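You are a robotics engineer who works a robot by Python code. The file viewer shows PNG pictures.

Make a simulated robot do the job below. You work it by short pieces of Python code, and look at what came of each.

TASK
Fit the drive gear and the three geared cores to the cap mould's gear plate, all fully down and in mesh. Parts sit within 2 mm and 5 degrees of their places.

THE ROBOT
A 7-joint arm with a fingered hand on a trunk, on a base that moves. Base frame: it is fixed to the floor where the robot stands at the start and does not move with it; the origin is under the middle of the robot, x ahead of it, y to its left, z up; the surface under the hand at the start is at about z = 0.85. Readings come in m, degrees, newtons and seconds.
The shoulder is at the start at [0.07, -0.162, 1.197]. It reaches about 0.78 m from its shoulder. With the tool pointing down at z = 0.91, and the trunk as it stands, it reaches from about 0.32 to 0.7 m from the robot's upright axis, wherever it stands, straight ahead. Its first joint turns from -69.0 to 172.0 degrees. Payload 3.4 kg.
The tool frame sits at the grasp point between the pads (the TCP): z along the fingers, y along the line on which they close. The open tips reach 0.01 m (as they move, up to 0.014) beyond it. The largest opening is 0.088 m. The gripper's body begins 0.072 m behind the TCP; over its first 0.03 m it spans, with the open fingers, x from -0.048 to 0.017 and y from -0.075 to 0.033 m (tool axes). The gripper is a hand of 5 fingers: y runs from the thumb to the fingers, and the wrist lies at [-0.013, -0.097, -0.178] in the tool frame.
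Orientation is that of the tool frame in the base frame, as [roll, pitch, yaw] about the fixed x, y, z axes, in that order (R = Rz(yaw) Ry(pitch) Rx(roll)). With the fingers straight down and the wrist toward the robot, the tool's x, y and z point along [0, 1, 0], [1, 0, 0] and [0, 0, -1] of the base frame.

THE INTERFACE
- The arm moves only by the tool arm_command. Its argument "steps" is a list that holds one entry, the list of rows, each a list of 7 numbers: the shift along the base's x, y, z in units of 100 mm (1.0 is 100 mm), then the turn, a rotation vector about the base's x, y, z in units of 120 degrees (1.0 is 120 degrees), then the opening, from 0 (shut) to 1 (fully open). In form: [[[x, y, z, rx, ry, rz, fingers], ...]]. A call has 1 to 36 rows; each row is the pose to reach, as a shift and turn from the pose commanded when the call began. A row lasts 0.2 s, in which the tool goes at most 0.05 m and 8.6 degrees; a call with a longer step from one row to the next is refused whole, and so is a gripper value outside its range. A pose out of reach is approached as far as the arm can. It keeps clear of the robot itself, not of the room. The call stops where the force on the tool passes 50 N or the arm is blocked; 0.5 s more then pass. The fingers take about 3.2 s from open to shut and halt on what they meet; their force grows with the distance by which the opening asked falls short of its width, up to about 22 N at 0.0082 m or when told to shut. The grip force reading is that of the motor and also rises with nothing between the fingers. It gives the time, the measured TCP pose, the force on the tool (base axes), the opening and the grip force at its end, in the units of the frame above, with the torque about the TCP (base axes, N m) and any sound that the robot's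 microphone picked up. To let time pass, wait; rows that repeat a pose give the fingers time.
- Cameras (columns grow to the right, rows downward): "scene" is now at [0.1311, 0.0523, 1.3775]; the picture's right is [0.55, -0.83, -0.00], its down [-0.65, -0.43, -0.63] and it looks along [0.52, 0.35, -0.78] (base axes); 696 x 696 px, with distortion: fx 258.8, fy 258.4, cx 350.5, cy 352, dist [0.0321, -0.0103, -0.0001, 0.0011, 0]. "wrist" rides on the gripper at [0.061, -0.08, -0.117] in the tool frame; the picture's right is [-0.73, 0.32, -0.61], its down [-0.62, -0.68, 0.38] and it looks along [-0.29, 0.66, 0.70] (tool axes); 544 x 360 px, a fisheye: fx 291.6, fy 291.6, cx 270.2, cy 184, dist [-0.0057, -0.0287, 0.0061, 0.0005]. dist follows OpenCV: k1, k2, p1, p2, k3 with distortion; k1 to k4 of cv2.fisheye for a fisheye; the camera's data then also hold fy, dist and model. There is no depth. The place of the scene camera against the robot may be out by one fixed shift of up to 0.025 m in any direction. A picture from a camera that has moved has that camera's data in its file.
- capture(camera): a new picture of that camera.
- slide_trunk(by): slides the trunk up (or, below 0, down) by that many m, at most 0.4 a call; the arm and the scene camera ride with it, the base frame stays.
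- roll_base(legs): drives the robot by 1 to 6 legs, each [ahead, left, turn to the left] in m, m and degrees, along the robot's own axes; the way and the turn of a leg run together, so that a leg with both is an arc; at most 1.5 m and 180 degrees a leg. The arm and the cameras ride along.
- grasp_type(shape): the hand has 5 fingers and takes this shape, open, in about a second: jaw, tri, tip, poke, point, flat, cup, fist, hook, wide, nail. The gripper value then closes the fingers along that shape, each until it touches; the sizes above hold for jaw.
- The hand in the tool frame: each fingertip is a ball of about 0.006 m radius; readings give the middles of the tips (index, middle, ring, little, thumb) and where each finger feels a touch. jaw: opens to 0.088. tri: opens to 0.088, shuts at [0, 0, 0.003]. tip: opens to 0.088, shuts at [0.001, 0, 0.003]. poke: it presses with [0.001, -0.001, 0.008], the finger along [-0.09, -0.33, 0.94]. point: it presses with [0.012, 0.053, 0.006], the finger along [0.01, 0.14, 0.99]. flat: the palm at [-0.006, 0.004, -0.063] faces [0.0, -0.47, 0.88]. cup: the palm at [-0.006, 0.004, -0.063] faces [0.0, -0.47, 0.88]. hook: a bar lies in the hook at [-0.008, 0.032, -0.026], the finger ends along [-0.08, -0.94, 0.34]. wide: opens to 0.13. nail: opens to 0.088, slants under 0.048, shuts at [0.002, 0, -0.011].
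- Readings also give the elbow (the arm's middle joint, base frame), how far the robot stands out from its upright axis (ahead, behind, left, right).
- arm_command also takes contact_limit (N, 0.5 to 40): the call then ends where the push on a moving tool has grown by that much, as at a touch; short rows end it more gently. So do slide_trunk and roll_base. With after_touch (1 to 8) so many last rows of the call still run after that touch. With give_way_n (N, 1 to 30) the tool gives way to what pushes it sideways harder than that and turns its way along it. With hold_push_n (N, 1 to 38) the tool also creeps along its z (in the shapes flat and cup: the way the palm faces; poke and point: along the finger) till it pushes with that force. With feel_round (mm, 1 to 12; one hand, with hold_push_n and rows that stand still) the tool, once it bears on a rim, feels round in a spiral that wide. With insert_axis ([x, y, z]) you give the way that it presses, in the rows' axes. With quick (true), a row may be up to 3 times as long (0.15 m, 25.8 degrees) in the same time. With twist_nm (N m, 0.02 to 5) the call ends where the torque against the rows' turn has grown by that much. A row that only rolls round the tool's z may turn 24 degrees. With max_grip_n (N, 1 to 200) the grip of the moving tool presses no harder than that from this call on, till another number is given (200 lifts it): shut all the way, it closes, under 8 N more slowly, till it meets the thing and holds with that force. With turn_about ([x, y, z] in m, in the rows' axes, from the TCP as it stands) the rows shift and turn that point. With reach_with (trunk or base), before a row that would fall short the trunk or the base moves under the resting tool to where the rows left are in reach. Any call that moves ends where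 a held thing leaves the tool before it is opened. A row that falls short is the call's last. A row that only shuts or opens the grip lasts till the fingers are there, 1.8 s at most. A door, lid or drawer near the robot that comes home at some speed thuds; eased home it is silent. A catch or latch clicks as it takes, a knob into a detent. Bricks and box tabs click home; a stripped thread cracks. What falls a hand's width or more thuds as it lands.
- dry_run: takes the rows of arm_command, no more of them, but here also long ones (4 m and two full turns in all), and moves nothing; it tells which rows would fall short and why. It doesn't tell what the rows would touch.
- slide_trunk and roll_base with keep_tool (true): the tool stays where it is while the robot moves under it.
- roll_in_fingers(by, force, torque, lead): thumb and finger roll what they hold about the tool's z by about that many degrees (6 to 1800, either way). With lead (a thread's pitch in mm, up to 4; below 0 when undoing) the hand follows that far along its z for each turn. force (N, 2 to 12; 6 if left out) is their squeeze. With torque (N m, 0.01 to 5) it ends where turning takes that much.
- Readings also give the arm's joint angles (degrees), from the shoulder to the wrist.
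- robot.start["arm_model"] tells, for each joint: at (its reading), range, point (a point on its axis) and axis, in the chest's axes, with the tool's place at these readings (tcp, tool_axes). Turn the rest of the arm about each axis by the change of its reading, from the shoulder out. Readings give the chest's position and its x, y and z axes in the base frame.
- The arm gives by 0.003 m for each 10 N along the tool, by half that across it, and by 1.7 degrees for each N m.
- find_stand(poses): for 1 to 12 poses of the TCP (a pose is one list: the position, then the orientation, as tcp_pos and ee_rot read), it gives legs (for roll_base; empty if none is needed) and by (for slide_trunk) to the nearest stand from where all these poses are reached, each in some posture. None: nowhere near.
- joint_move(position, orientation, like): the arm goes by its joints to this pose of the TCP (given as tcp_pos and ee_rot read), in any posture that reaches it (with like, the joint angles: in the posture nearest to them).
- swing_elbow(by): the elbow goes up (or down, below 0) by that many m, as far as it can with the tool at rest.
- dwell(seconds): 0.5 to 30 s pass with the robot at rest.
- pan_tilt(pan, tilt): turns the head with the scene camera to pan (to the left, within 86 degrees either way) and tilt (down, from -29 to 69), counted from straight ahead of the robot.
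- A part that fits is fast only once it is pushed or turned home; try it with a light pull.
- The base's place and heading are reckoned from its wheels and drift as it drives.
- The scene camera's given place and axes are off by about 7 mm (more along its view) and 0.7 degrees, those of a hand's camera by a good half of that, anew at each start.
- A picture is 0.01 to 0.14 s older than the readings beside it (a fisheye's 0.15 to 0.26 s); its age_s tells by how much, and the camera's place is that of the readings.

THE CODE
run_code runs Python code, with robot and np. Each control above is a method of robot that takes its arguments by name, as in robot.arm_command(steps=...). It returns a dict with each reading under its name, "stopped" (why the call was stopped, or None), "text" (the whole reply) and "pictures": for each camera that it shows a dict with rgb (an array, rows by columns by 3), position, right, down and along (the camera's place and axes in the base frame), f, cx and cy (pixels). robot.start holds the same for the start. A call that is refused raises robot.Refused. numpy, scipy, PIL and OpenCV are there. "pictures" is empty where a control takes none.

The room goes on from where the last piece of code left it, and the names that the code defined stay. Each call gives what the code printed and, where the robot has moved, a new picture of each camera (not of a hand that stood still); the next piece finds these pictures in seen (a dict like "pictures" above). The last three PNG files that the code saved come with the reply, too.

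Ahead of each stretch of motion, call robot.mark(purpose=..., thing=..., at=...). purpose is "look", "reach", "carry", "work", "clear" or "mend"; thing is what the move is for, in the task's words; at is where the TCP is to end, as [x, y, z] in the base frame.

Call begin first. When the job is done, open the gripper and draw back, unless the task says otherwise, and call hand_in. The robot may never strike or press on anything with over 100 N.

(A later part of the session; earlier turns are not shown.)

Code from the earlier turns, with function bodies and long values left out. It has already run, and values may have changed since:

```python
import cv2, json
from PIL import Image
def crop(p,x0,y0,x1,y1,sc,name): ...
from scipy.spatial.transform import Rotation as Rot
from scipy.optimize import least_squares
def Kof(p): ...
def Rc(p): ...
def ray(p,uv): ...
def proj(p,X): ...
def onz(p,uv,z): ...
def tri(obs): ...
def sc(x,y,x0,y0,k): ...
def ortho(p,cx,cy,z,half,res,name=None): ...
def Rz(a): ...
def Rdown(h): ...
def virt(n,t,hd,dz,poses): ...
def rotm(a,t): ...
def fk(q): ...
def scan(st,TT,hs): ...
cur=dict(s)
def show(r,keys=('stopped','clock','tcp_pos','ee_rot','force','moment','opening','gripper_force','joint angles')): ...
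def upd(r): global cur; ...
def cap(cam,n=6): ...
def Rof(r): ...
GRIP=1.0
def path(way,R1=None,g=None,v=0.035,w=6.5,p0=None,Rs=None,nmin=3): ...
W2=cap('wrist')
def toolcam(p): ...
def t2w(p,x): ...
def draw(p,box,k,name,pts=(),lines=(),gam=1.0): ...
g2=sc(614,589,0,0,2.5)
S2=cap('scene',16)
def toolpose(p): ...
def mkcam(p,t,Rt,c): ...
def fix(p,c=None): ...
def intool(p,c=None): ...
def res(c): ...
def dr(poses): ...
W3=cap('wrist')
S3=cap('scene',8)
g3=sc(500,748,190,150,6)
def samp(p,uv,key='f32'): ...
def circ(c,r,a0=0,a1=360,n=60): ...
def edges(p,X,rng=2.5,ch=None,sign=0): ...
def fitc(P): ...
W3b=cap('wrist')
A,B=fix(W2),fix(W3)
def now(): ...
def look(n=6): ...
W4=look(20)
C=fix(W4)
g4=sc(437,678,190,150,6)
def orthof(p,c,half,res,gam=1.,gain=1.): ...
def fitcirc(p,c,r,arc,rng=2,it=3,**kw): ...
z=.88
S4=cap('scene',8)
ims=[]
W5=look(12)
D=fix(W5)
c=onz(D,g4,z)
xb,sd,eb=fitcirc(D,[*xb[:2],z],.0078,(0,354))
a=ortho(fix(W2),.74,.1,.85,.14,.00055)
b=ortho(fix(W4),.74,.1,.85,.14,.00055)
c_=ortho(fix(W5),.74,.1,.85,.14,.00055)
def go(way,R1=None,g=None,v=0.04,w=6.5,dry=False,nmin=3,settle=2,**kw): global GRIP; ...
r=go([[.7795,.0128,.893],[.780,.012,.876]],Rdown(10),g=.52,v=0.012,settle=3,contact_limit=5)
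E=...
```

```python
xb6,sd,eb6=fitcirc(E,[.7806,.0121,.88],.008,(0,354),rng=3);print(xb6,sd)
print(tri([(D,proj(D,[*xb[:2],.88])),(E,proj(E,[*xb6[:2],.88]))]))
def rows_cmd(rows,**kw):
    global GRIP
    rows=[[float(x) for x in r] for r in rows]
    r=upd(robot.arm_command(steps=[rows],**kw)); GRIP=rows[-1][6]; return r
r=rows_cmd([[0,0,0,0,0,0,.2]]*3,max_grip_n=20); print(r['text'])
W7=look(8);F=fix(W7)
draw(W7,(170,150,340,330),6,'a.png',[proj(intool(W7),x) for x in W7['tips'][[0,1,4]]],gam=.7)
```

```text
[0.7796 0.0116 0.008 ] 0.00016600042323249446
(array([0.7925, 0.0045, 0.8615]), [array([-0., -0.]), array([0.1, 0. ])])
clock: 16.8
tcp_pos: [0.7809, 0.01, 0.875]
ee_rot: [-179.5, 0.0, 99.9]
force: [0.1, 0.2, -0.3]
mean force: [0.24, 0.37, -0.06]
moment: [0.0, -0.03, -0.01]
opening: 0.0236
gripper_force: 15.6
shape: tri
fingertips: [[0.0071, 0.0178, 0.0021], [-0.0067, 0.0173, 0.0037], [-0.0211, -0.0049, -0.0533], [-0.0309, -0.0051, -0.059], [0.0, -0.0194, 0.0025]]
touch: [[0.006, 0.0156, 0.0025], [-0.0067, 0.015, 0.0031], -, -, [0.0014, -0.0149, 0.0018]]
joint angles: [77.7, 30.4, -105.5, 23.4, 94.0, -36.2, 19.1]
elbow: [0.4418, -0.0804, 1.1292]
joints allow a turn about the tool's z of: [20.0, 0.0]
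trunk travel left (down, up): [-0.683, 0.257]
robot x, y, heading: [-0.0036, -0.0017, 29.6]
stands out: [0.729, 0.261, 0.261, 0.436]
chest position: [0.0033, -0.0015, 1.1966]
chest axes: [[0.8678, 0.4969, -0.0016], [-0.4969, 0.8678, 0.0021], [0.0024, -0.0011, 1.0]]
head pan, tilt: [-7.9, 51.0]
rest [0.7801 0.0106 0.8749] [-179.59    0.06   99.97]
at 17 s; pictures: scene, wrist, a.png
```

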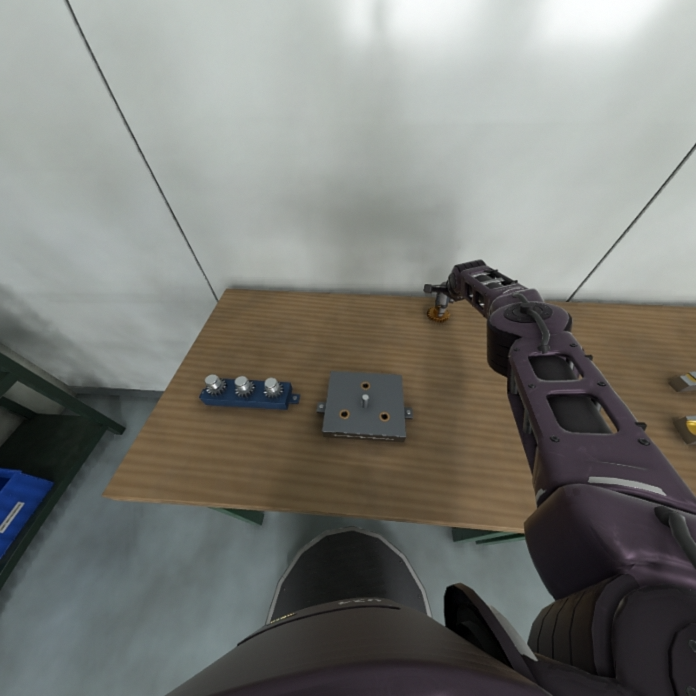

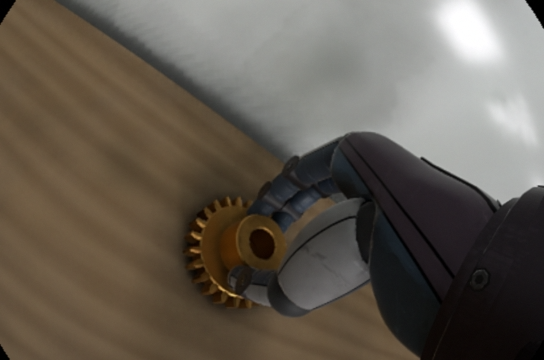

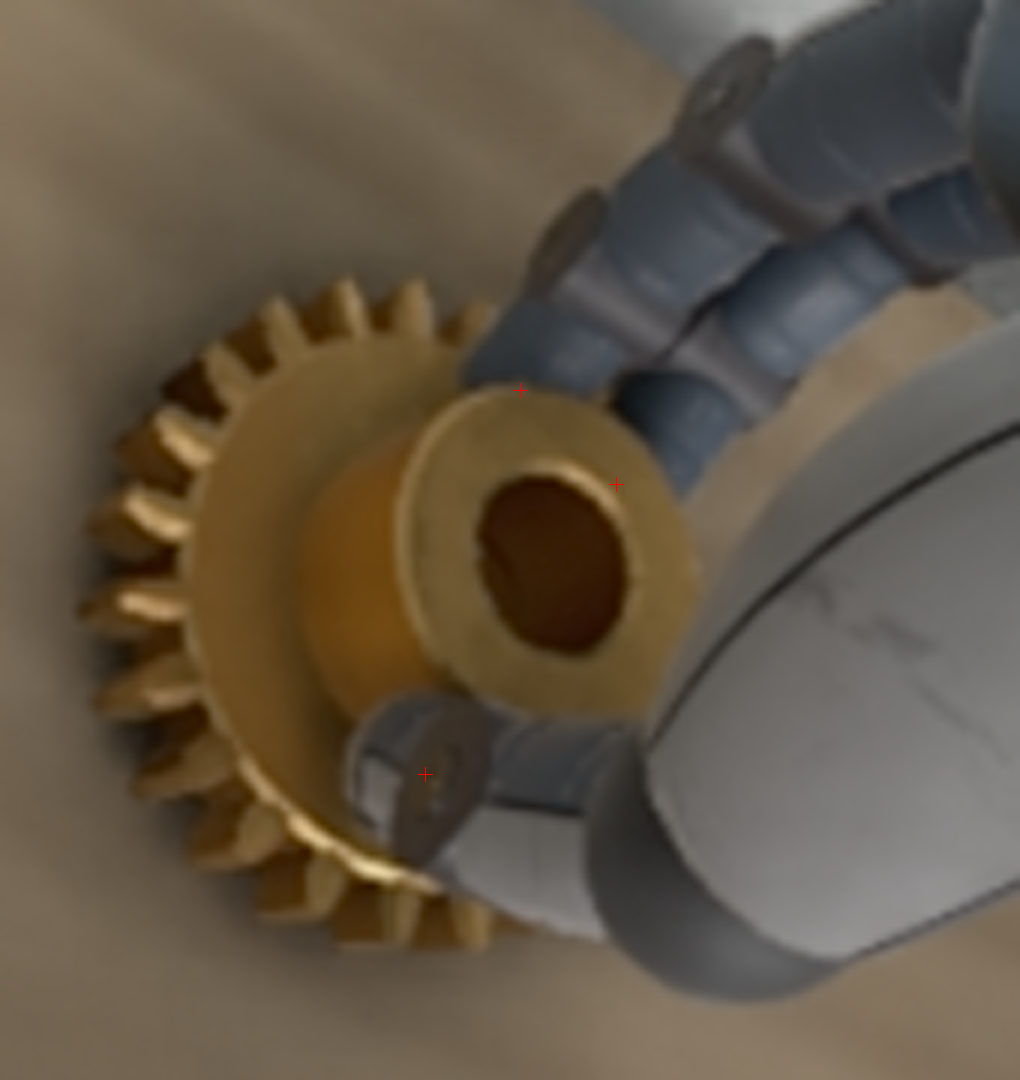

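```python
robot.mark(purpose='carry',thing='drive gear',at=[.42,.105,1.0])
r=go([[.777,.011,.905],[.72,.015,.97],[.606,.019,1.0]],Rdown(10),v=0.035,settle=0)
if r and not r['stopped'] and r['opening']>.02:
    r=upd(robot.roll_base(legs=[[-.119,.167,0]])); show(r); print(r['robot x, y, heading'])
    r=upd(robot.dwell(seconds=.5)); print(r['text'])
    W8=look(10);S8=cap('scene',10)
    draw(W8,(70,130,340,360),4,'a.png',gam=.7)
```

```text
{'stopped': None, 'clock': 20.1, 'tcp_pos': [0.6065, 0.0183, 0.9998], 'ee_rot': [-180.0, 0.0, 100.0], 'force': [-1.1, -0.2, -3.1], 'moment': [0.01, -0.01, 0.01], 'opening': 0.0233, 'gripper_force': 15.0, 'joint angles': [112.8, 59.8, -124.0, 108.3, 58.4, -61.3, 79.4]}
{'stopped': None, 'clock': 22.2, 'tcp_pos': [0.4175, 0.1044, 1.0011], 'ee_rot': [179.9, -0.1, 100.2], 'force': [-0.5, -0.1, -4.0], 'moment': [-0.02, -0.01, -0.02], 'opening': 0.0233, 'gripper_force': 14.4, 'joint angles': [112.8, 59.7, -123.9, 108.3, 58.4, -61.3, 79.4]}
[-0.1897, 0.0801, 30.2]
clock: 22.7
tcp_pos: [0.4191, 0.1037, 1.0021]
ee_rot: [180.0, -0.1, 100.1]
force: [-0.3, 0.2, -3.0]
mean force: [0.5, -0.29, -3.15]
moment: [0.0, 0.0, -0.01]
opening: 0.0235
gripper_force: 16.1
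shape: tri
fingertips: [[0.0071, 0.0178, 0.0021], [-0.0067, 0.0173, 0.0037], [-0.0208, -0.0038, -0.0546], [-0.0309, -0.0051, -0.059], [0.0, -0.0194, 0.0025]]
touch: [[0.0061, 0.0153, 0.0025], [-0.0066, 0.0147, 0.0029], -, -, [-0.0001, -0.0157, 0.002]]
joint angles: [112.8, 59.7, -124.0, 108.3, 58.4, -61.3, 79.3]
elbow: [0.2286, -0.1571, 1.2512]
trunk travel left (down, up): [-0.684, 0.256]
robot x, y, heading: [-0.1898, 0.0801, 30.2]
stands out: [0.582, 0.261, 0.261, 0.493]
chest position: [-0.1844, 0.0814, 1.1972]
chest axes: [[0.866, 0.5, -0.0011], [-0.5, 0.866, 0.0022], [0.002, -0.0014, 1.0]]
head pan, tilt: [-7.9, 51.0]
rest [0.4185 0.1042 1.0005] [179.96   0.1  100.18]
at 23 s; pictures: scene, wrist, a.png
```

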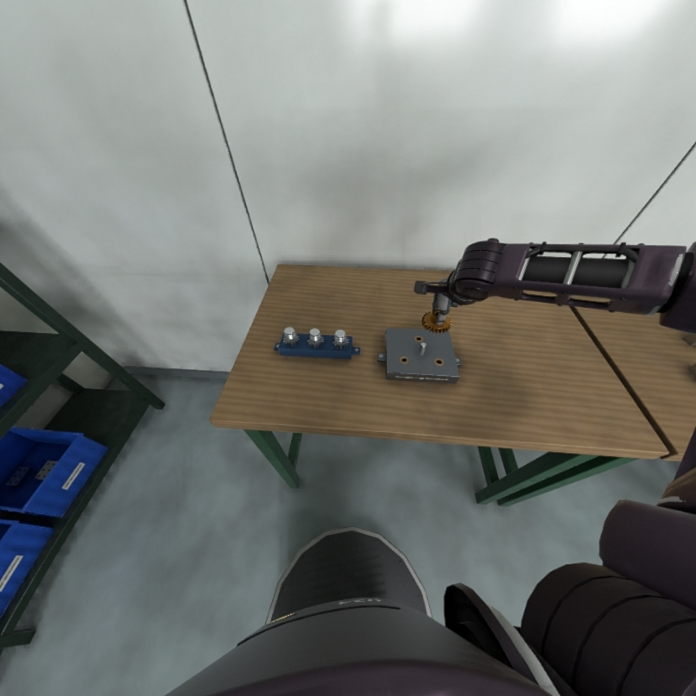

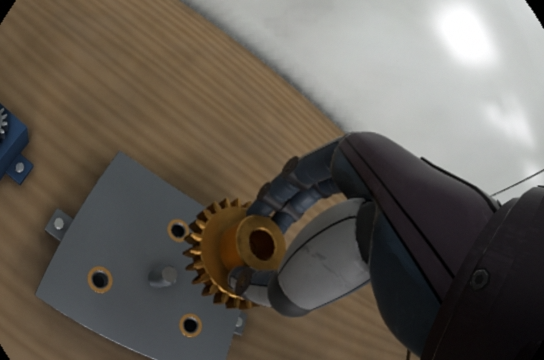

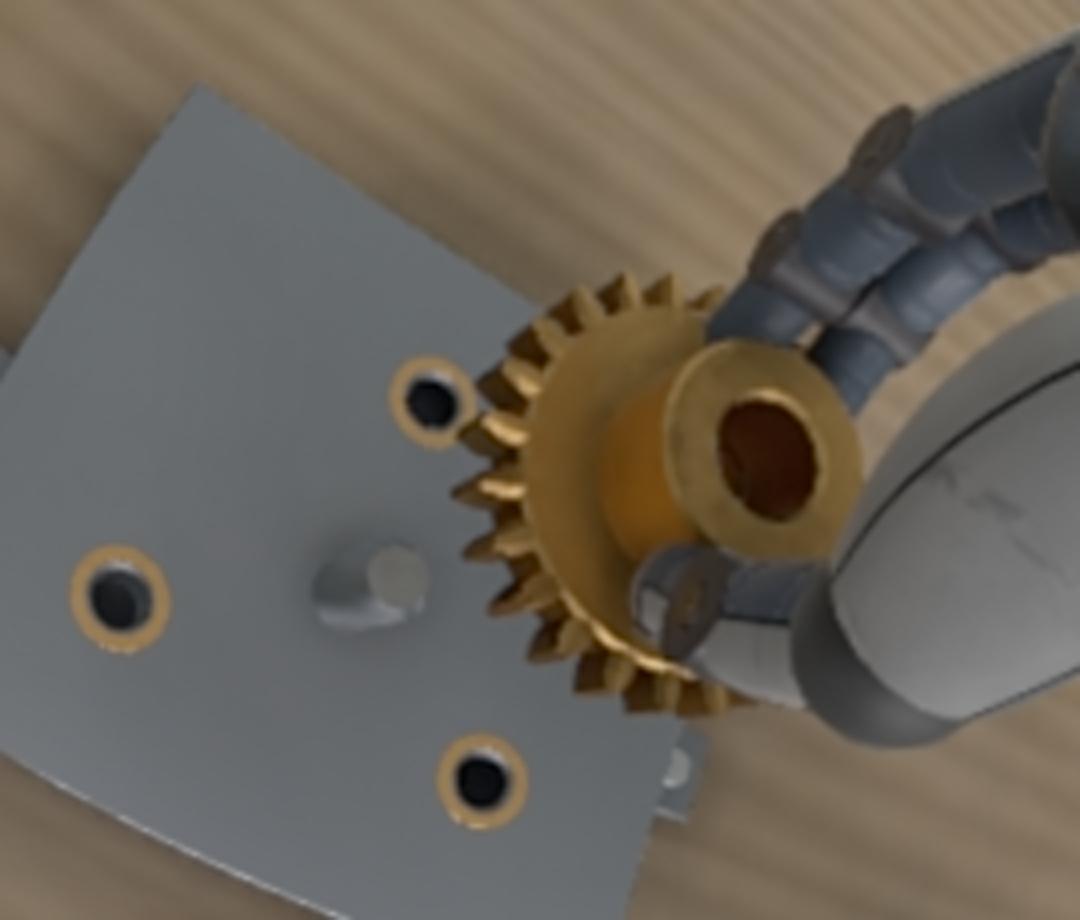

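```python
H=fix(W8); RB=np.array([1,0,-1.])
zp=.88; holes={}
for k,uv,arc in (('A',(433,402),(-40,260)),('B',(120,598),(0,354)),('C',(482,781),(0,354))):
    c=onz(H,sc(*uv,70,130,4),zp); x,sd,e=fitcirc(H,c,.011,arc,rng=2,ch=RB); holes[k]=x; print(k,x,sd)
M=np.mean([v[:2] for v in holes.values()],0); print('centre',M,[(np.hypot(*(v[:2]-M)).round(5),np.degrees(np.arctan2(*(v[:2]-M)[::-1])).round(1)) for v in holes.values()])
st=sc(399,577,70,130,4)
for zz in (.9,.905,.91,.915): print(zz,onz(H,st,zz))
print(onz(H,sc(200,84,70,130,4),zp),onz(H,(36.5,292.5),zp))
Image.fromarray(orthof(H,[*M,zp],.1,.0002,.7)).save('a.png')
Image.fromarray(orthof(H,[*M,.908],.03,.00008,1,2)).save('b.png')
# gear in the hand, before and after the lift
def gearfit(W,name=None):
    p=intool(W); out={}
    x,sd,e=fitcirc(p,[0,0,-.005],.008,(0,354),rng=3); out['bore']=e; print('bore',x,sd)
    x,sd,e=fitcirc(p,[x[0],x[1],.012],.0268,(-100,45),rng=2); out['root']=e; print('root',x,sd)
    return out
g7=gearfit(W7);g8=gearfit(W8)
d=np.clip(128+2*(W8['f32']/W8['f32'][200:280,200:280].mean()-W7['f32']/W7['f32'][200:280,200:280].mean())*60,0,255).astype(np.uint8)
Image.fromarray(np.hstack([orthof(intool(W7),[0,0,.012],.042,.00012,.7),orthof(intool(W8),[0,0,.012],.042,.00012,.7)])).save('c.png')
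```

```text
A [0.4513 0.1304 0.0106] 8.513382791696327e-05
B [0.3678 0.1496 0.0105] 7.438518095351254e-05
C [0.3928 0.0679 0.0106] 8.8168026620659e-05
centre [0.4039 0.116 ] [(np.float64(0.0495), np.float64(17.0)), (np.float64(0.04933), np.float64(137.1)), (np.float64(0.04933), np.float64(-103.1))]
0.9 [0.4085 0.1134 0.9   ]
0.905 [0.4068 0.1142 0.905 ]
0.91 [0.4052 0.115  0.91  ]
0.915 [0.4035 0.1158 0.915 ]
[0.4605 0.2217 0.88  ] [0.3191 0.1779 0.88  ]
bore [0.0005 0.0003 0.008 ] 0.00015902283473256222
root [0.0006 0.0002 0.0268] 0.000509306344081794
bore [ 0.0005 -0.0001  0.008 ] 0.00021017100955936208
root [ 0.0003 -0.0002  0.0266] 0.0004909068267897259
at 23 s; pictures: a.png, b.png, c.png
```

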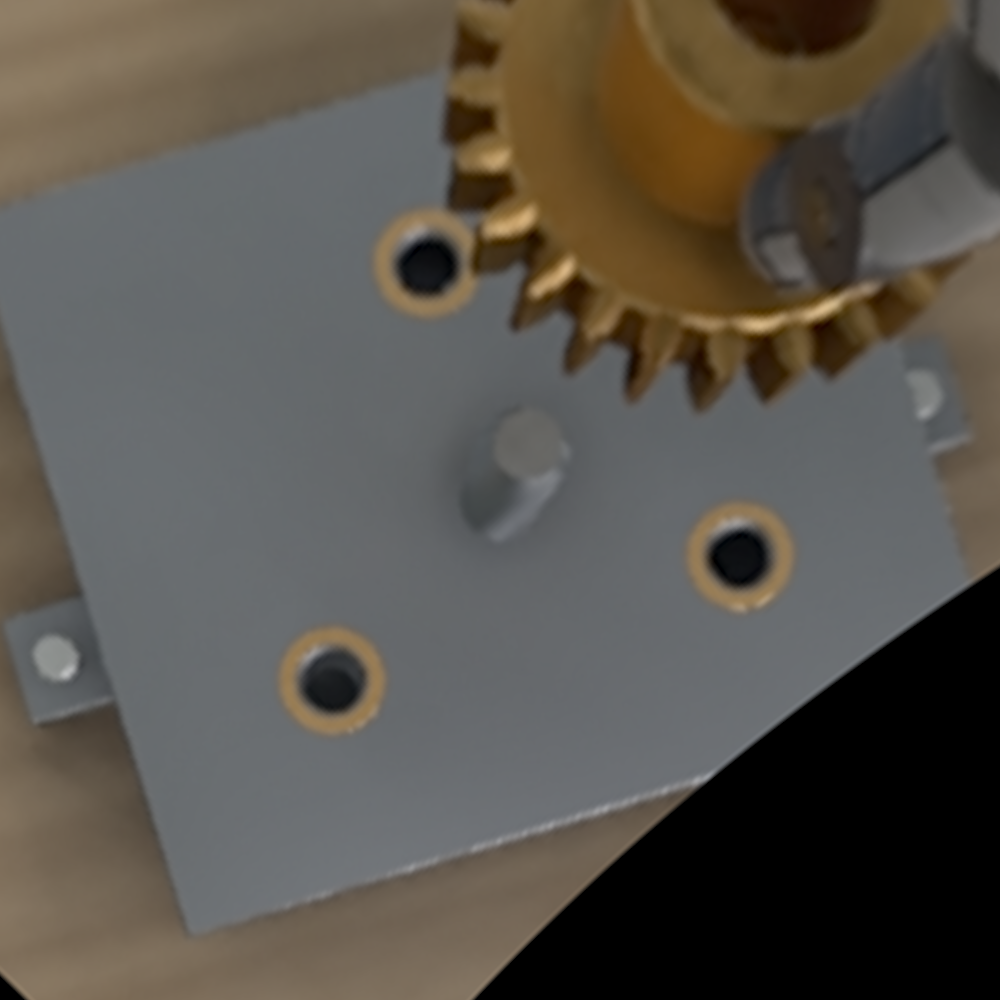

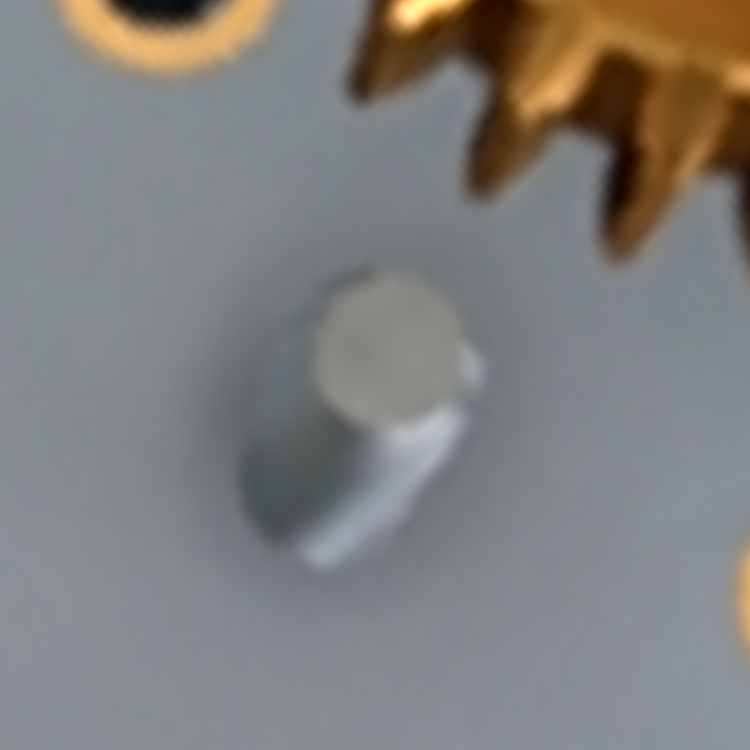

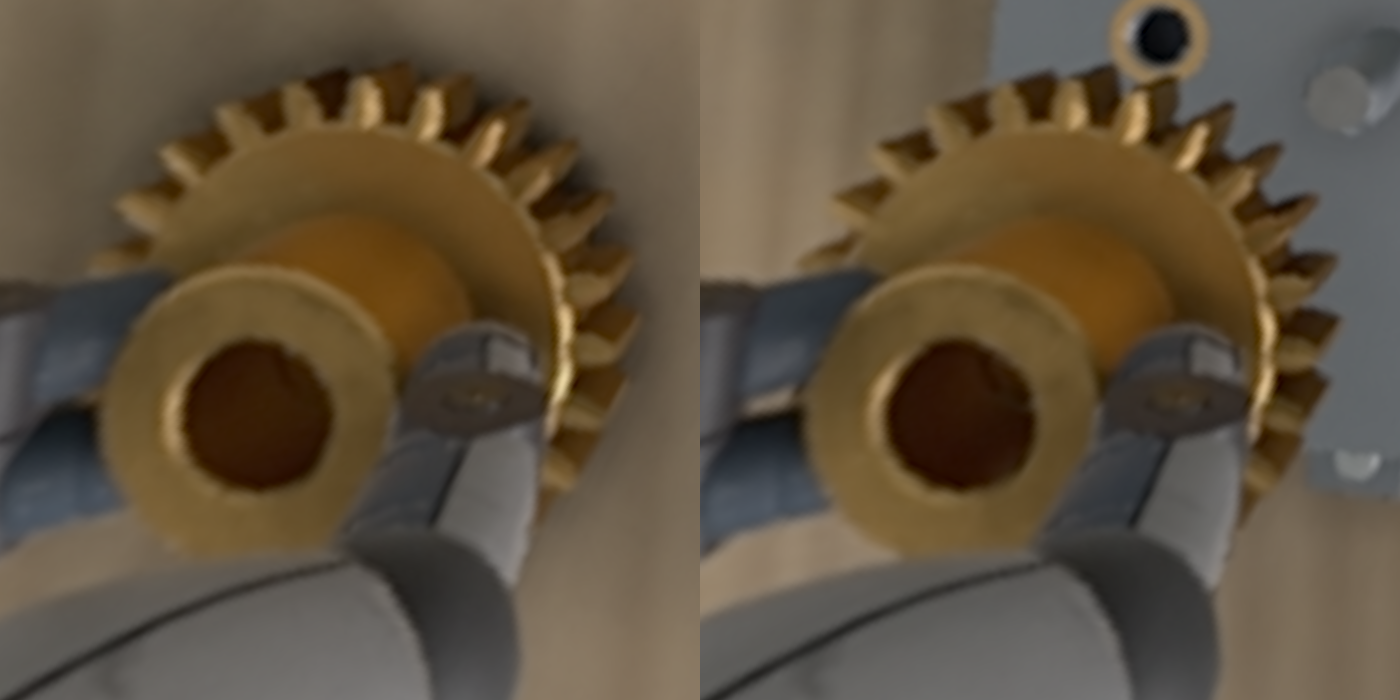

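```python
robot.mark(purpose='carry',thing='drive gear',at=[.405,.1155,.903])
r=go([[.406,.1145,.965],[.405,.1152,.947]],Rot.from_euler('xyz',[-179.8,0,100],degrees=True),v=0.02,settle=3)
W9=look(10);I9=fix(W9)
draw(W9,(0,60,340,360),3.5,'a.png',lines=[proj(I9,circ([*v[:2],.88],v[2])) for v in holes.values()],gam=.7)
```

```text
{'stopped': None, 'clock': 24.3, 'tcp_pos': [0.4056, 0.1143, 0.945], 'ee_rot': [180.0, -0.1, 100.2], 'force': [1.1, 0.2, -3.5], 'moment': [-0.01, 0.0, -0.01], 'opening': 0.0235, 'gripper_force': 15.6, 'joint angles': [103.0, 58.1, -121.8, 109.2, 49.3, -60.3, 87.3]}
rest [0.4052 0.1148 0.9445] [179.83   0.08 100.16]
at 24 s; pictures: scene, wrist, a.png
```

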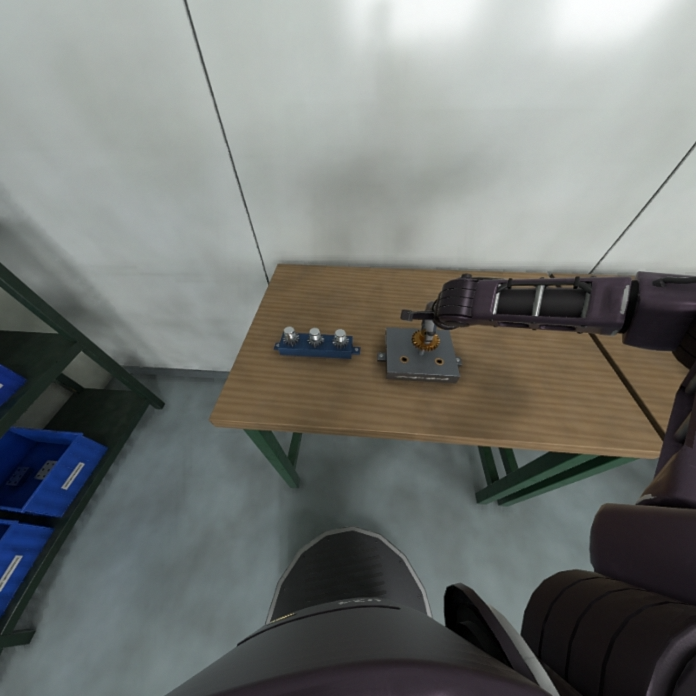

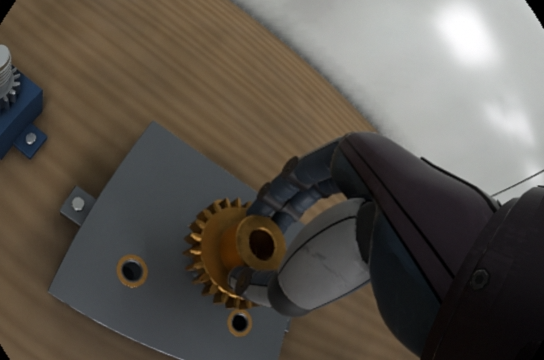

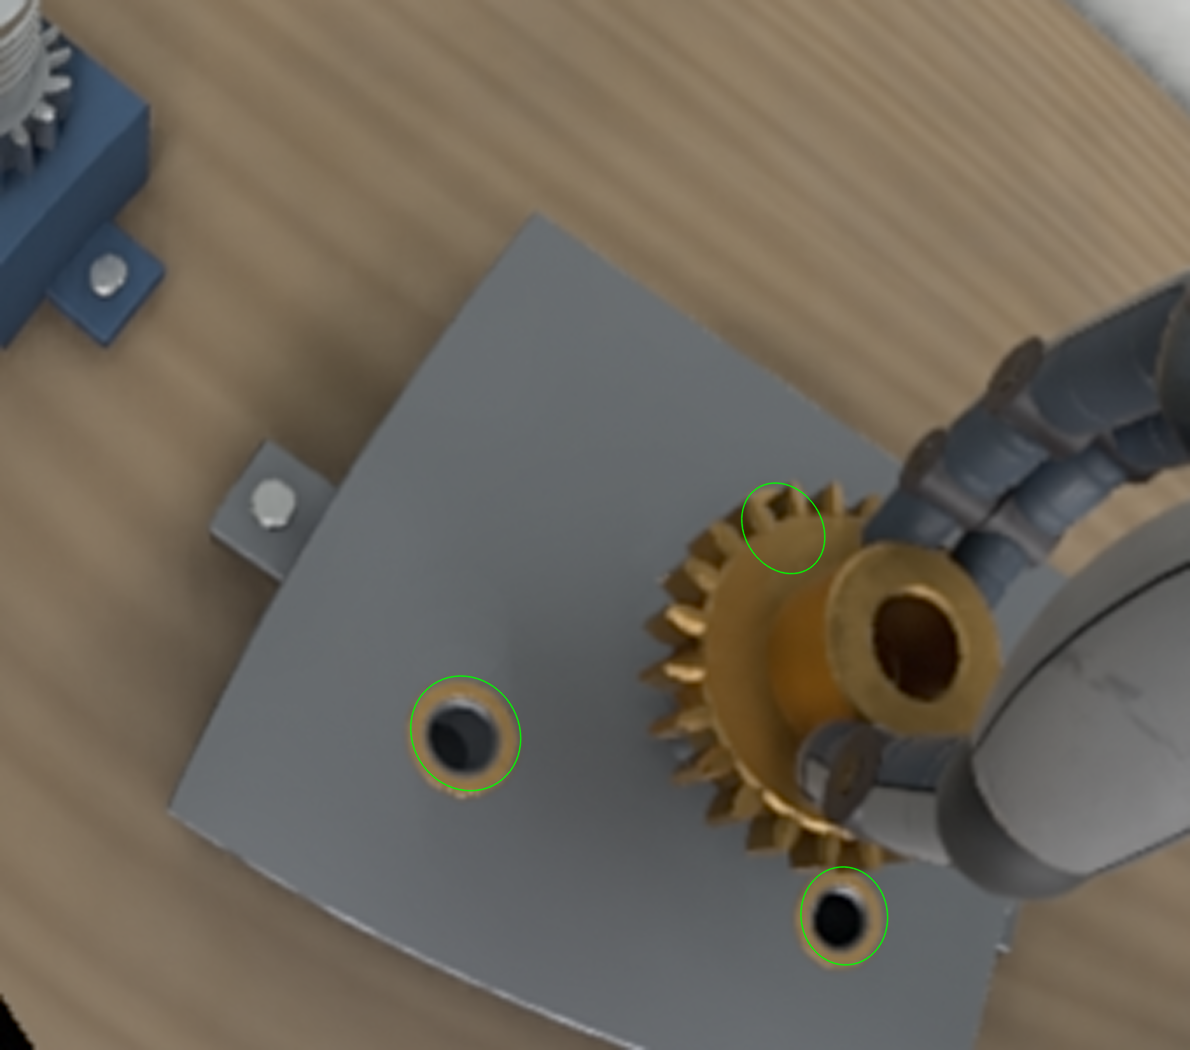

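```python
PM=dict(r=.05,rr=.01072,a=.075,b=.085)
def plate_curves(m):
    cs={}
    for k,a in (('A',0),('B',120),('C',240)):
        cs[k]=circ([m['r']*np.cos(np.radians(a)),m['r']*np.sin(np.radians(a)),0],m['rr'],0,351,40)
    u=np.linspace(-.95,.95,50);o=0*u
    cs['back']=np.c_[o+m['a'],u*m['b'],o];cs['front']=np.c_[o-m['a'],u*m['b'],o];cs['left']=np.c_[u*m['a'],o+m['b'],o];cs['right']=np.c_[u*m['a'],o-m['b'],o]
    return cs
def PR(x): return Rot.from_rotvec([x[4],x[5],0]).as_matrix()@Rot.from_rotvec([0,0,x[3]]).as_matrix()
HANDPOLY=np.array([(178,255),(185,215),(215,193),(245,195),(255,180),(290,148),(350,128),(420,145),(544,180),(544,360),(380,360),(372,270),(305,322),(270,316),(245,313),(205,305)],np.float32)
def plate_edges(p,x,m,keys=None,rng=2.5,poly=HANDPOLY):
    out={}
    for k,X in plate_curves(m).items():
        if keys and k not in keys: continue
        Xw=X@PR(x).T+x[:3]; e,w=edges(p,Xw,rng,ch=RB)
        ok=np.array([3<u<540 and 3<v<356 and cv2.pointPolygonTest(poly,(float(u),float(v)),False)<0 for u,v in e])&(w>8)
        if ok.sum()>5: out[k]=e[ok]
    return out
def plate_res(p,x,m,E):
    R=PR(x);o=R.T@(p['position']-x[:3]);rs=[]
    for k,e in E.items():
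        d=ray(p,e)@R; P=o+d*(-o[2]/d[:,2])[:,None]
        if k in 'ABC':
            a=np.radians({'A':0,'B':120,'C':240}[k]); rs.append(np.hypot(P[:,0]-m['r']*np.cos(a),P[:,1]-m['r']*np.sin(a))-m['rr'])
        else: rs.append(.6*{'back':P[:,0]-m['a'],'front':-P[:,0]-m['a'],'left':P[:,1]-m['b'],'right':-P[:,1]-m['b']}[k])
    return np.concatenate(rs)*1000
def plate_fit(p,x,m=PM,keys=None,tiltw=1,poly=HANDPOLY,rngs=(5,2.5,1.5)):
    x=np.array(x,float)
    for rng in rngs:
        E=plate_edges(p,x,m,keys,rng,poly)
        o=least_squares(lambda y:np.r_[plate_res(p,y,m,E),tiltw*np.degrees(y[4:6])],x,loss='soft_l1',f_scale=.2,x_scale=.001); x=o.x
    return x,E,np.std(o.fun)
x0=np.array([.405,.1155,.877,np.radians(17),0,0])
fits=[plate_fit(p,x0) for p in (H,I9)]
def allres(y):
    m=dict(r=.05,rr=y[12],a=y[13],b=y[14]); return np.concatenate([plate_res(p,y[6*i:6*i+6],m,fits[i][1]) for i,p in enumerate((H,I9))])
o=least_squares(allres,np.r_[fits[0][0],fits[1][0],.0107,.075,.085],loss='soft_l1',f_scale=.2,x_scale=.001);print(o.x[12:]*1000,np.std(o.fun))
for i in range(2): print(o.x[6*i:6*i+3],np.degrees(o.x[6*i+3:6*i+6]))
for f in fits: print(f[0][:3],np.degrees(f[0][3:]),{k:len(v) for k,v in f[1].items()},f[2])
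for p in (H,I9):
    x=plate_fit(p,x0,tiltw=300)[0];print('level',x[:3],np.degrees(x[3:]))
x=fits[1][0]
print('shaft top in tool',I9['Rt'].T@(x[:3]+PR(x)@[0,0,.034]-I9['T']),'axis',I9['Rt'].T@PR(x)[:,2])
gearfit(W9)
draw(W9,(0,60,340,360),3.5,'a.png',pts=np.vstack(list(fits[1][1].values()))[::3],lines=[proj(I9,X@PR(x).T+x[:3]) for X in plate_curves(PM).values()],gam=.7)
```

```text
[10.6567 75.     86.5416] 0.08464994704627386
[0.4048 0.1155 0.8769] [17.0777  0.3065 -0.2834]
[0.4042 0.1151 0.8761] [17.0406  0.3486 -0.7392]
[0.4043 0.1159 0.879 ] [17.2081  1.4272  1.2118] {'A': 26, 'B': 40, 'C': 40, 'left': 31, 'right': 7} 0.36725519163734993
[0.4036 0.1158 0.8779] [17.3619  1.0408  0.1238] {'B': 40, 'C': 31, 'left': 24, 'right': 7} 0.3810422968109428
level [0.4044 0.1158 0.878 ] [17.0158  0.      0.    ]
level [0.4038 0.1157 0.8771] [17.2656  0.      0.    ]
shaft top in tool [ 0.0006 -0.0016  0.0326] axis [-0.0197  0.0018 -0.9998]
bore [ 0.0006 -0.0001  0.008 ] 0.00019839120215676972
root [ 0.0012 -0.0004  0.0259] 0.0005839312082044965
at 24 s; pictures: a.png
```

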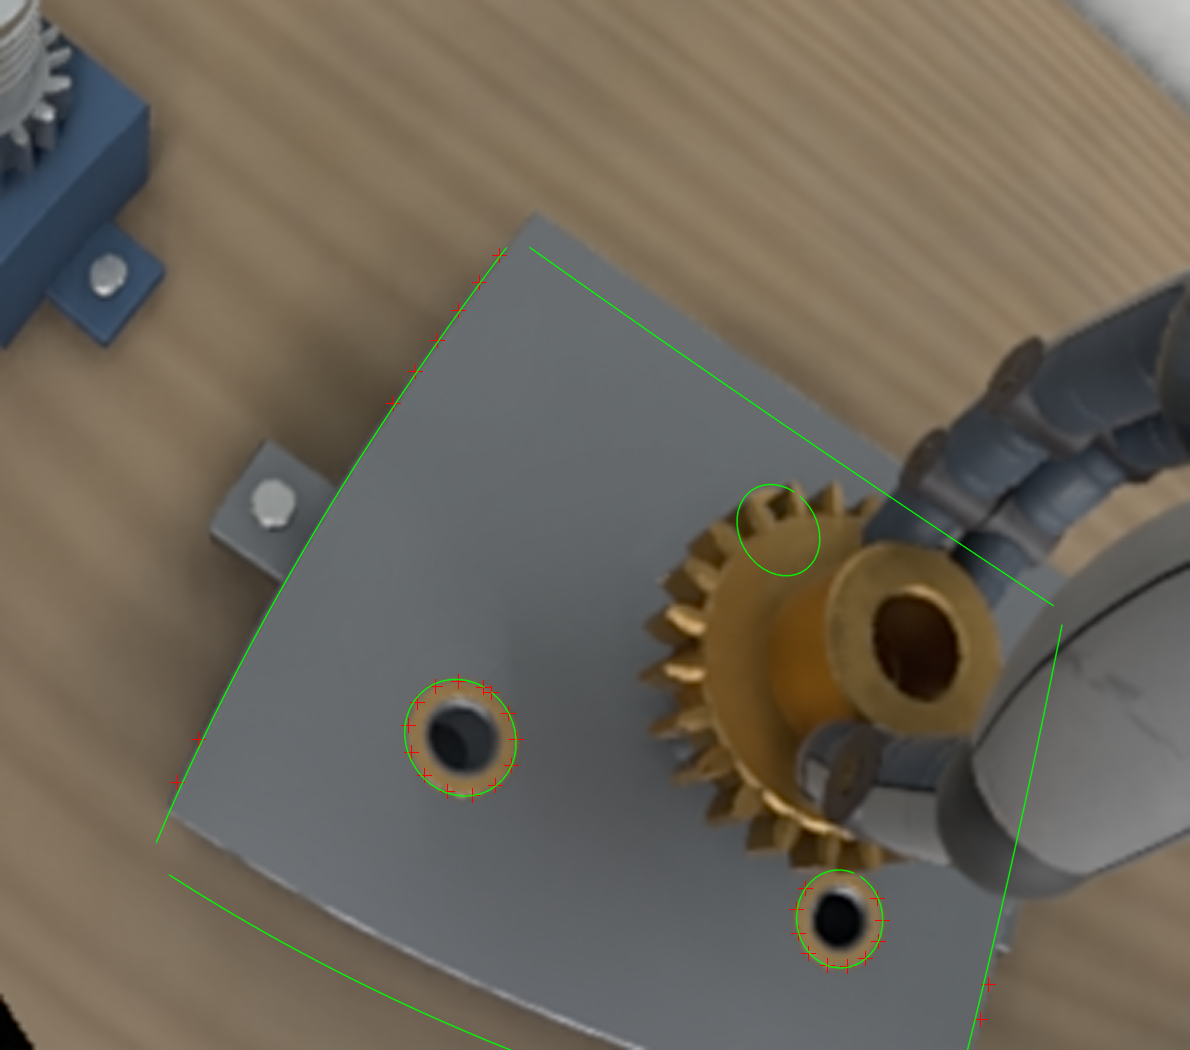

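```python
PM=dict(r=.05,rr=.01066,a=.0865,a2=.0635,b=.0865)
def plate_curves(m):
    cs={}
    for k,a in (('A',0),('B',120),('C',240)):
        cs[k]=circ([m['r']*np.cos(np.radians(a)),m['r']*np.sin(np.radians(a)),0],m['rr'],0,351,40)
    u=np.linspace(-.95,.95,50);o=0*u; xx=(m['a']-m['a2'])/2+u*(m['a']+m['a2'])/2
    cs['back']=np.c_[o+m['a'],u*m['b'],o];cs['front']=np.c_[o-m['a2'],u*m['b'],o];cs['left']=np.c_[xx,o+m['b'],o];cs['right']=np.c_[xx,o-m['b'],o]
    return cs
def plate_res(p,x,m,E):
    R=PR(x);o=R.T@(p['position']-x[:3]);rs=[]
    for k,e in E.items():
        d=ray(p,e)@R; P=o+d*(-o[2]/d[:,2])[:,None]
        if k in 'ABC':
            a=np.radians({'A':0,'B':120,'C':240}[k]); rs.append(np.hypot(P[:,0]-m['r']*np.cos(a),P[:,1]-m['r']*np.sin(a))-m['rr'])
        else: rs.append(.6*{'back':P[:,0]-m['a'],'front':-P[:,0]-m['a2'],'left':P[:,1]-m['b'],'right':-P[:,1]-m['b']}[k])
    return np.concatenate(rs)*1000
fits=[plate_fit(p,x0,PM) for p in (H,I9)]
def allres(y):
    m=dict(r=.05,rr=y[12],a=y[13],b=y[14],a2=y[15]); return np.concatenate([plate_res(p,y[6*i:6*i+6],m,fits[i][1]) for i,p in enumerate((H,I9))])
o=least_squares(allres,np.r_[fits[0][0],fits[1][0],.0107,.0865,.0865,.0635],loss='soft_l1',f_scale=.2,x_scale=.001);print(o.x[12:]*1000,np.std(o.fun))
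PM.update(rr=o.x[12],a=o.x[13],b=o.x[14],a2=o.x[15])
for i in range(2): print(o.x[6*i:6*i+3],np.degrees(o.x[6*i+3:6*i+6]),{k:len(v) for k,v in fits[i][1].items()})
x=o.x[6:12]; XP=x.copy()
print('shaft top in tool',I9['Rt'].T@(x[:3]+PR(x)@[0,0,.034]-I9['T']),'axis',I9['Rt'].T@PR(x)[:,2])
```

```text
[10.6665 86.4802 86.6085 63.5   ] 0.0818807958814592
[0.4048 0.1155 0.8767] [17.0604  0.1362 -0.4654] {'A': 26, 'B': 40, 'C': 40, 'back': 28, 'left': 34, 'right': 8}
[0.4043 0.1151 0.8758] [17.054   0.1456 -0.3962] {'B': 40, 'C': 31, 'back': 30, 'left': 25, 'right': 7}
shaft top in tool [ 0.0004 -0.0013  0.0347] axis [-0.0027 -0.0043 -1.    ]
at 24 s; pictures: none, as the robot has not moved
```

```python
p0,_=now()
dz=-np.r_[.003,.006,.008,.010,.012,.014,.017,.021,.025,.029,.033,.037,.040,.042,.044,.046,.048,.050]
rows=[[-.011*min(1,(i+1)/2),-.001,d*10,0,0,0,GRIP] for i,d in enumerate(dz)]
r=rows_cmd(rows,contact_limit=6); print(r['text']); 
W10=look(8);J=fix(W10)
draw(W10,(100,130,340,360),4,'a.png',gam=.7)
```

```text
clock: 28.2
tcp_pos: [0.4041, 0.1149, 0.9063]
ee_rot: [180.0, -0.1, 100.1]
force: [-0.7, -1.1, -0.8]
moment: [0.02, -0.01, -0.03]
opening: 0.0234
gripper_force: 16.5
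shape: tri
fingertips: [[0.0084, 0.0169, 0.0029], [-0.0081, 0.0178, 0.003], [-0.0208, -0.0038, -0.0546], [-0.0309, -0.0051, -0.059], [-0.0004, -0.0198, 0.0014]]
touch: [[0.0071, 0.0144, 0.0025], [-0.0067, 0.0143, 0.0038], -, -, [-0.0003, -0.0156, 0.0018]]
joint angles: [96.4, 56.7, -121.5, 107.0, 43.4, -57.8, 91.5]
elbow: [0.2383, -0.1376, 1.2047]
joints allow a turn about the tool's z of: [90.0, -40.0]
trunk travel left (down, up): [-0.682, 0.258]
robot x, y, heading: [-0.1898, 0.0801, 30.2]
stands out: [0.574, 0.261, 0.261, 0.483]
chest position: [-0.1856, 0.0813, 1.1947]
chest axes: [[0.866, 0.5001, -0.0008], [-0.5001, 0.866, 0.002], [0.0017, -0.0013, 1.0]]
head pan, tilt: [-7.9, 51.0]
stopped in row 17: the force on the tool changed by as much as was asked; the commanded pose now lies on the row's line, as far along as the tool got
rest [0.4023 0.1164 0.9071] [179.97   0.07 100.18]
at 28 s; pictures: scene, wrist, a.png
```

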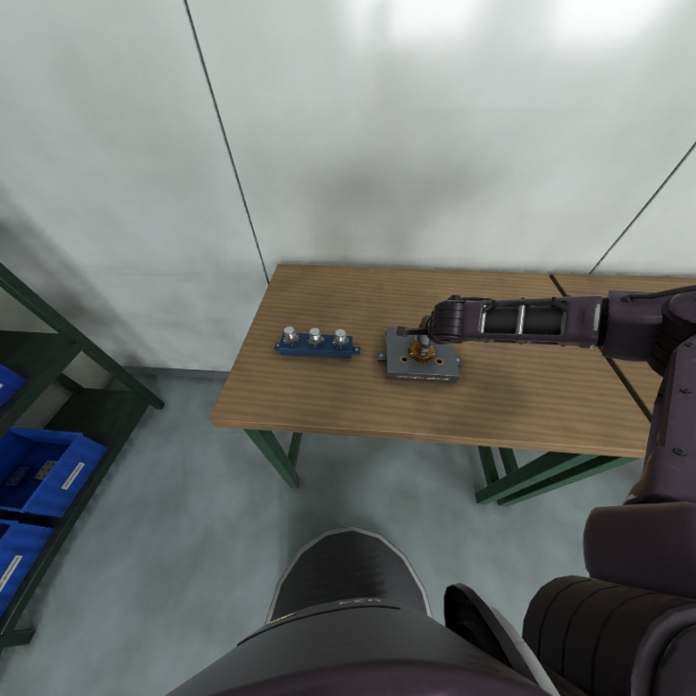

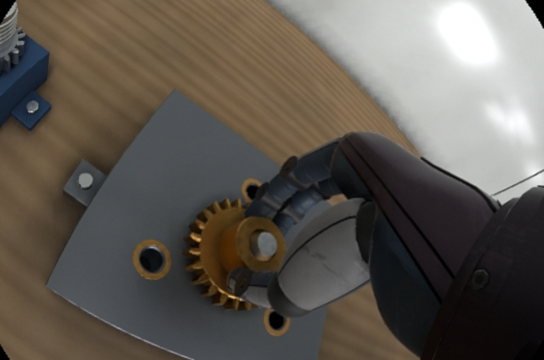

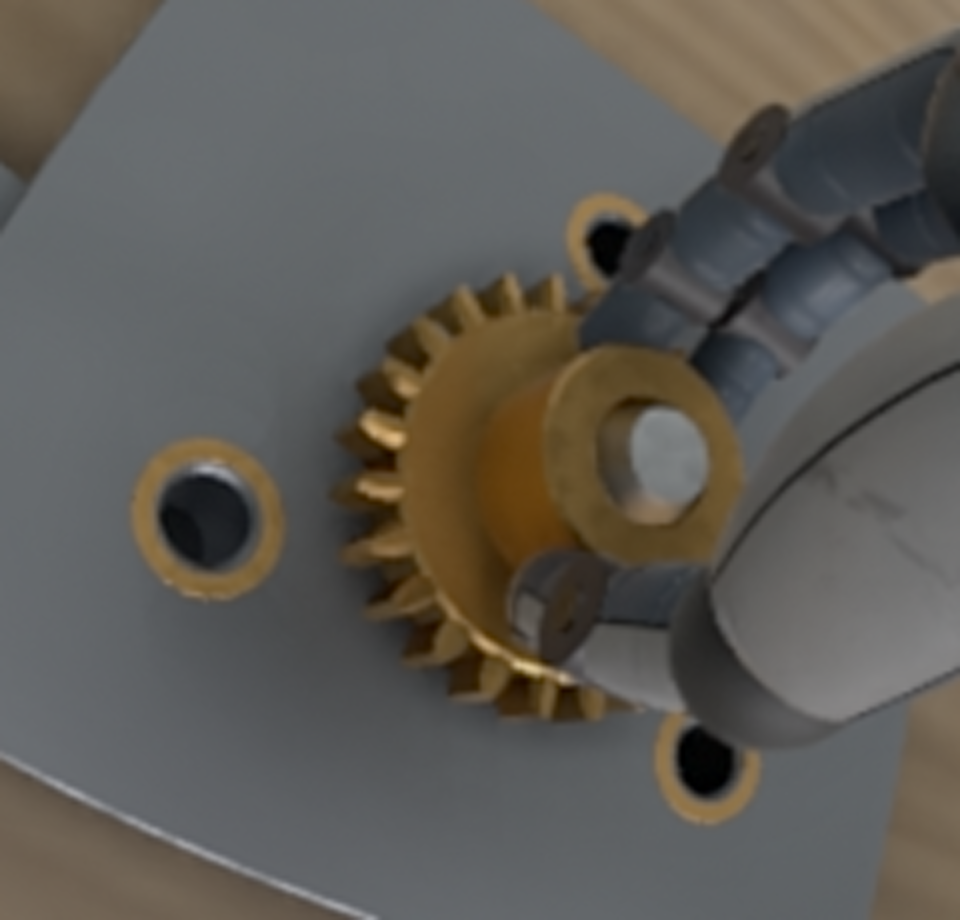

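```python
x,E_,sd=plate_fit(J,XP,PM);print(x[:3],np.degrees(x[3:]),sd)
print('plate centre in tool',J['Rt'].T@(x[:3]-J['T']))
gearfit(W10)
Image.fromarray(np.hstack([orthof(J,x[:3],.042,.00012,.7),orthof(J,x[:3]+[0,0,.013],.042,.00012,.7)])).save('a.png')
draw(W10,(170,185,300,320),8,'b.png',lines=[proj(J,circ(x[:3]+[0,0,h],r_)) for h,r_ in ((0,.0325),(.012,.0269),(.03,.016),(.034,.0062))],gam=.7)
```

```text
[0.4038 0.1153 0.8789] [17.0801  0.207  -0.172 ] 0.08655359990761502
plate centre in tool [-0.0013  0.0013  0.0282]
bore [ 0.0001 -0.      0.0085] 0.0006255879607503549
root [ 0.0015 -0.0011  0.0257] 0.0005346860119243832
at 28 s; pictures: a.png, b.png
```

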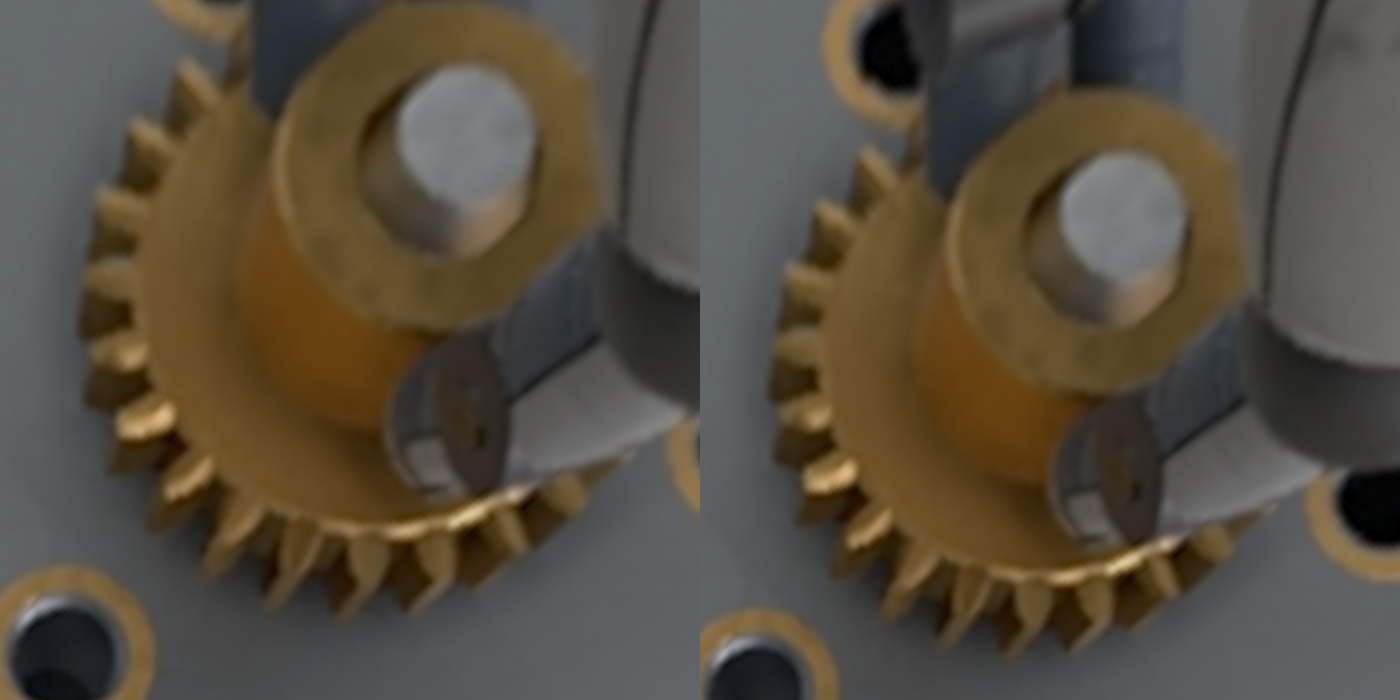

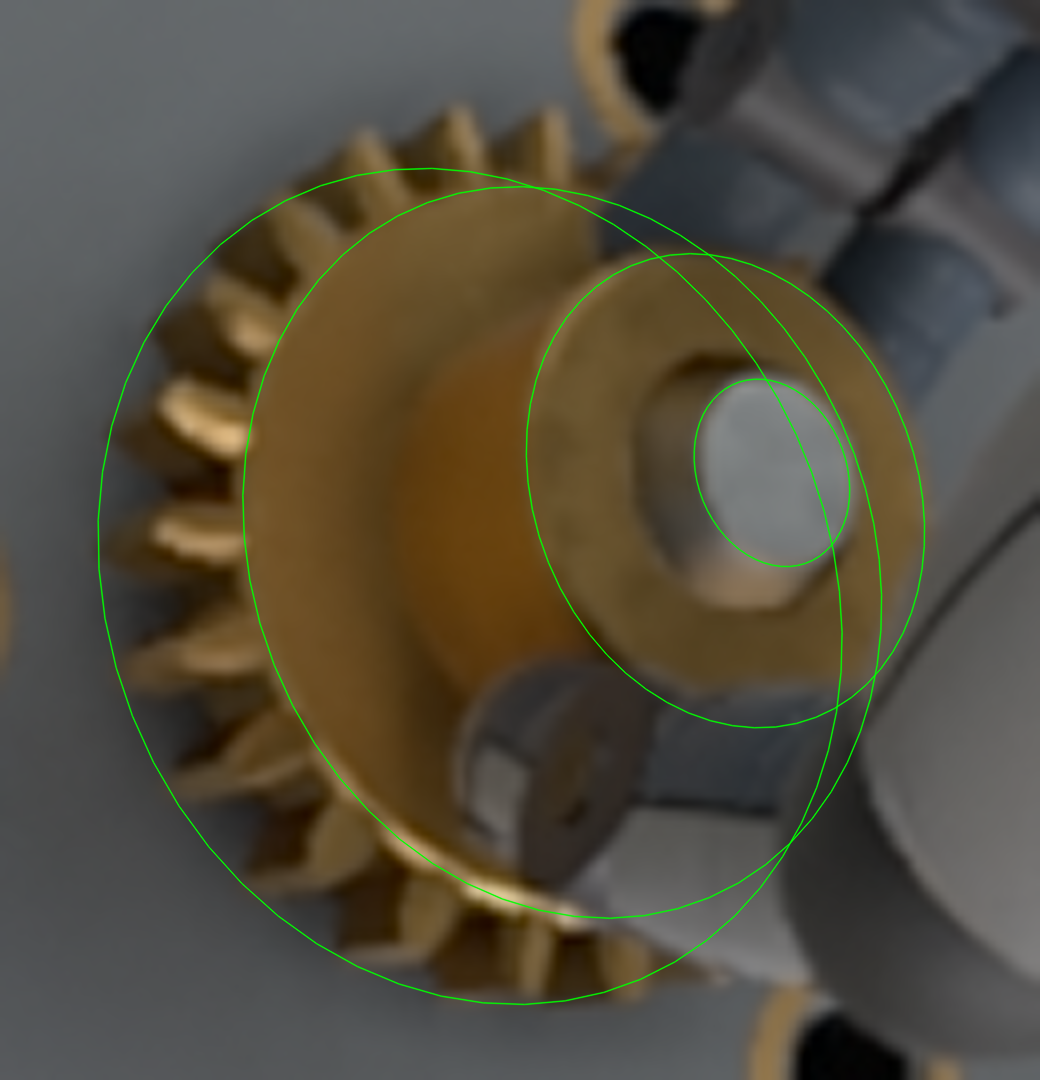

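```python
robot.mark(purpose='work',thing='drive gear',at=[.403,.116,.904])
r=rows_cmd([[0,0,0,0,0,0,GRIP]]*4,hold_push_n=6); show(r); print(r.get('mean force'),r['text'].split('\n')[-1],now()[0])
W11=look(6);K=fix(W11);x,E_,sd=plate_fit(K,XP+[0,0,.002,0,0,0],PM);print(x[:3],np.degrees(x[3:]),sd,'plate centre in tool',K['Rt'].T@(x[:3]-K['T']))
draw(W11,(170,185,300,320),6,'b.png',lines=[proj(K,circ(x[:3]+[0,0,h],r_)) for h,r_ in ((0,.0325),(.012,.0269),(.03,.016),(.034,.0062))],gam=.7)
p0,_=now()
robot.mark(purpose='clear',thing='drive gear',at=[float(p0[0]),float(p0[1]),.96])
r=rows_cmd([[0,0,0,0,0,0,.52]]); show(r)
robot.mark(purpose='reach',thing='first geared core',at=[.362,.318,.952])
r=go([p0+[0,0,.03],[p0[0]-.004,p0[1]+.025,.965],[.37,.28,.968],[.362,.318,.952]],Rdown(55),v=0.035,settle=3)
W12=look(12);L=fix(W12)
draw(W12,(0,0,340,360),3,'a.png',gam=.7)
```

```text
{'stopped': None, 'clock': 29.1, 'tcp_pos': [0.4039, 0.1151, 0.9059], 'ee_rot': [179.9, -0.2, 100.1], 'force': [0.7, 0.3, 3.2], 'moment': [-0.02, 0.02, -0.03], 'opening': 0.0234, 'gripper_force': 14.9, 'joint angles': [96.3, 56.6, -121.5, 106.9, 43.2, -57.8, 91.7]}
[-0.1, -0.02, 1.11] head pan, tilt: [-7.9, 51.0] [0.4021 0.1167 0.9067]
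rest [0.4021 0.1167 0.9067] [179.88   0.04 100.16]
[0.404  0.1153 0.8788] [17.0976  0.1192 -0.2355] 0.09237944615021958 plate centre in tool [-0.0017  0.0016  0.0279]
{'stopped': None, 'clock': 31.5, 'tcp_pos': [0.4024, 0.1168, 0.9071], 'ee_rot': [180.0, -0.1, 100.2], 'force': [0.4, 0.9, 0.8], 'moment': [0.0, 0.0, 0.05], 'opening': 0.0459, 'gripper_force': 0.0, 'joint angles': [96.2, 56.7, -121.4, 107.1, 43.2, -58.0, 91.6]}
{'stopped': None, 'clock': 34.5, 'tcp_pos': [0.3649, 0.3173, 0.9509], 'ee_rot': [-179.5, -0.1, 144.7], 'force': [-0.1, 0.6, -0.4], 'moment': [-0.02, -0.01, 0.0], 'opening': 0.0459, 'gripper_force': 0.1, 'joint angles': [98.8, 31.7, -117.2, 88.7, 71.1, -38.2, 46.3]}
rest [0.3634 0.3167 0.9516] [-179.48   -0.03  144.52]
at 34 s; pictures: scene, wrist, b.png, a.png
```

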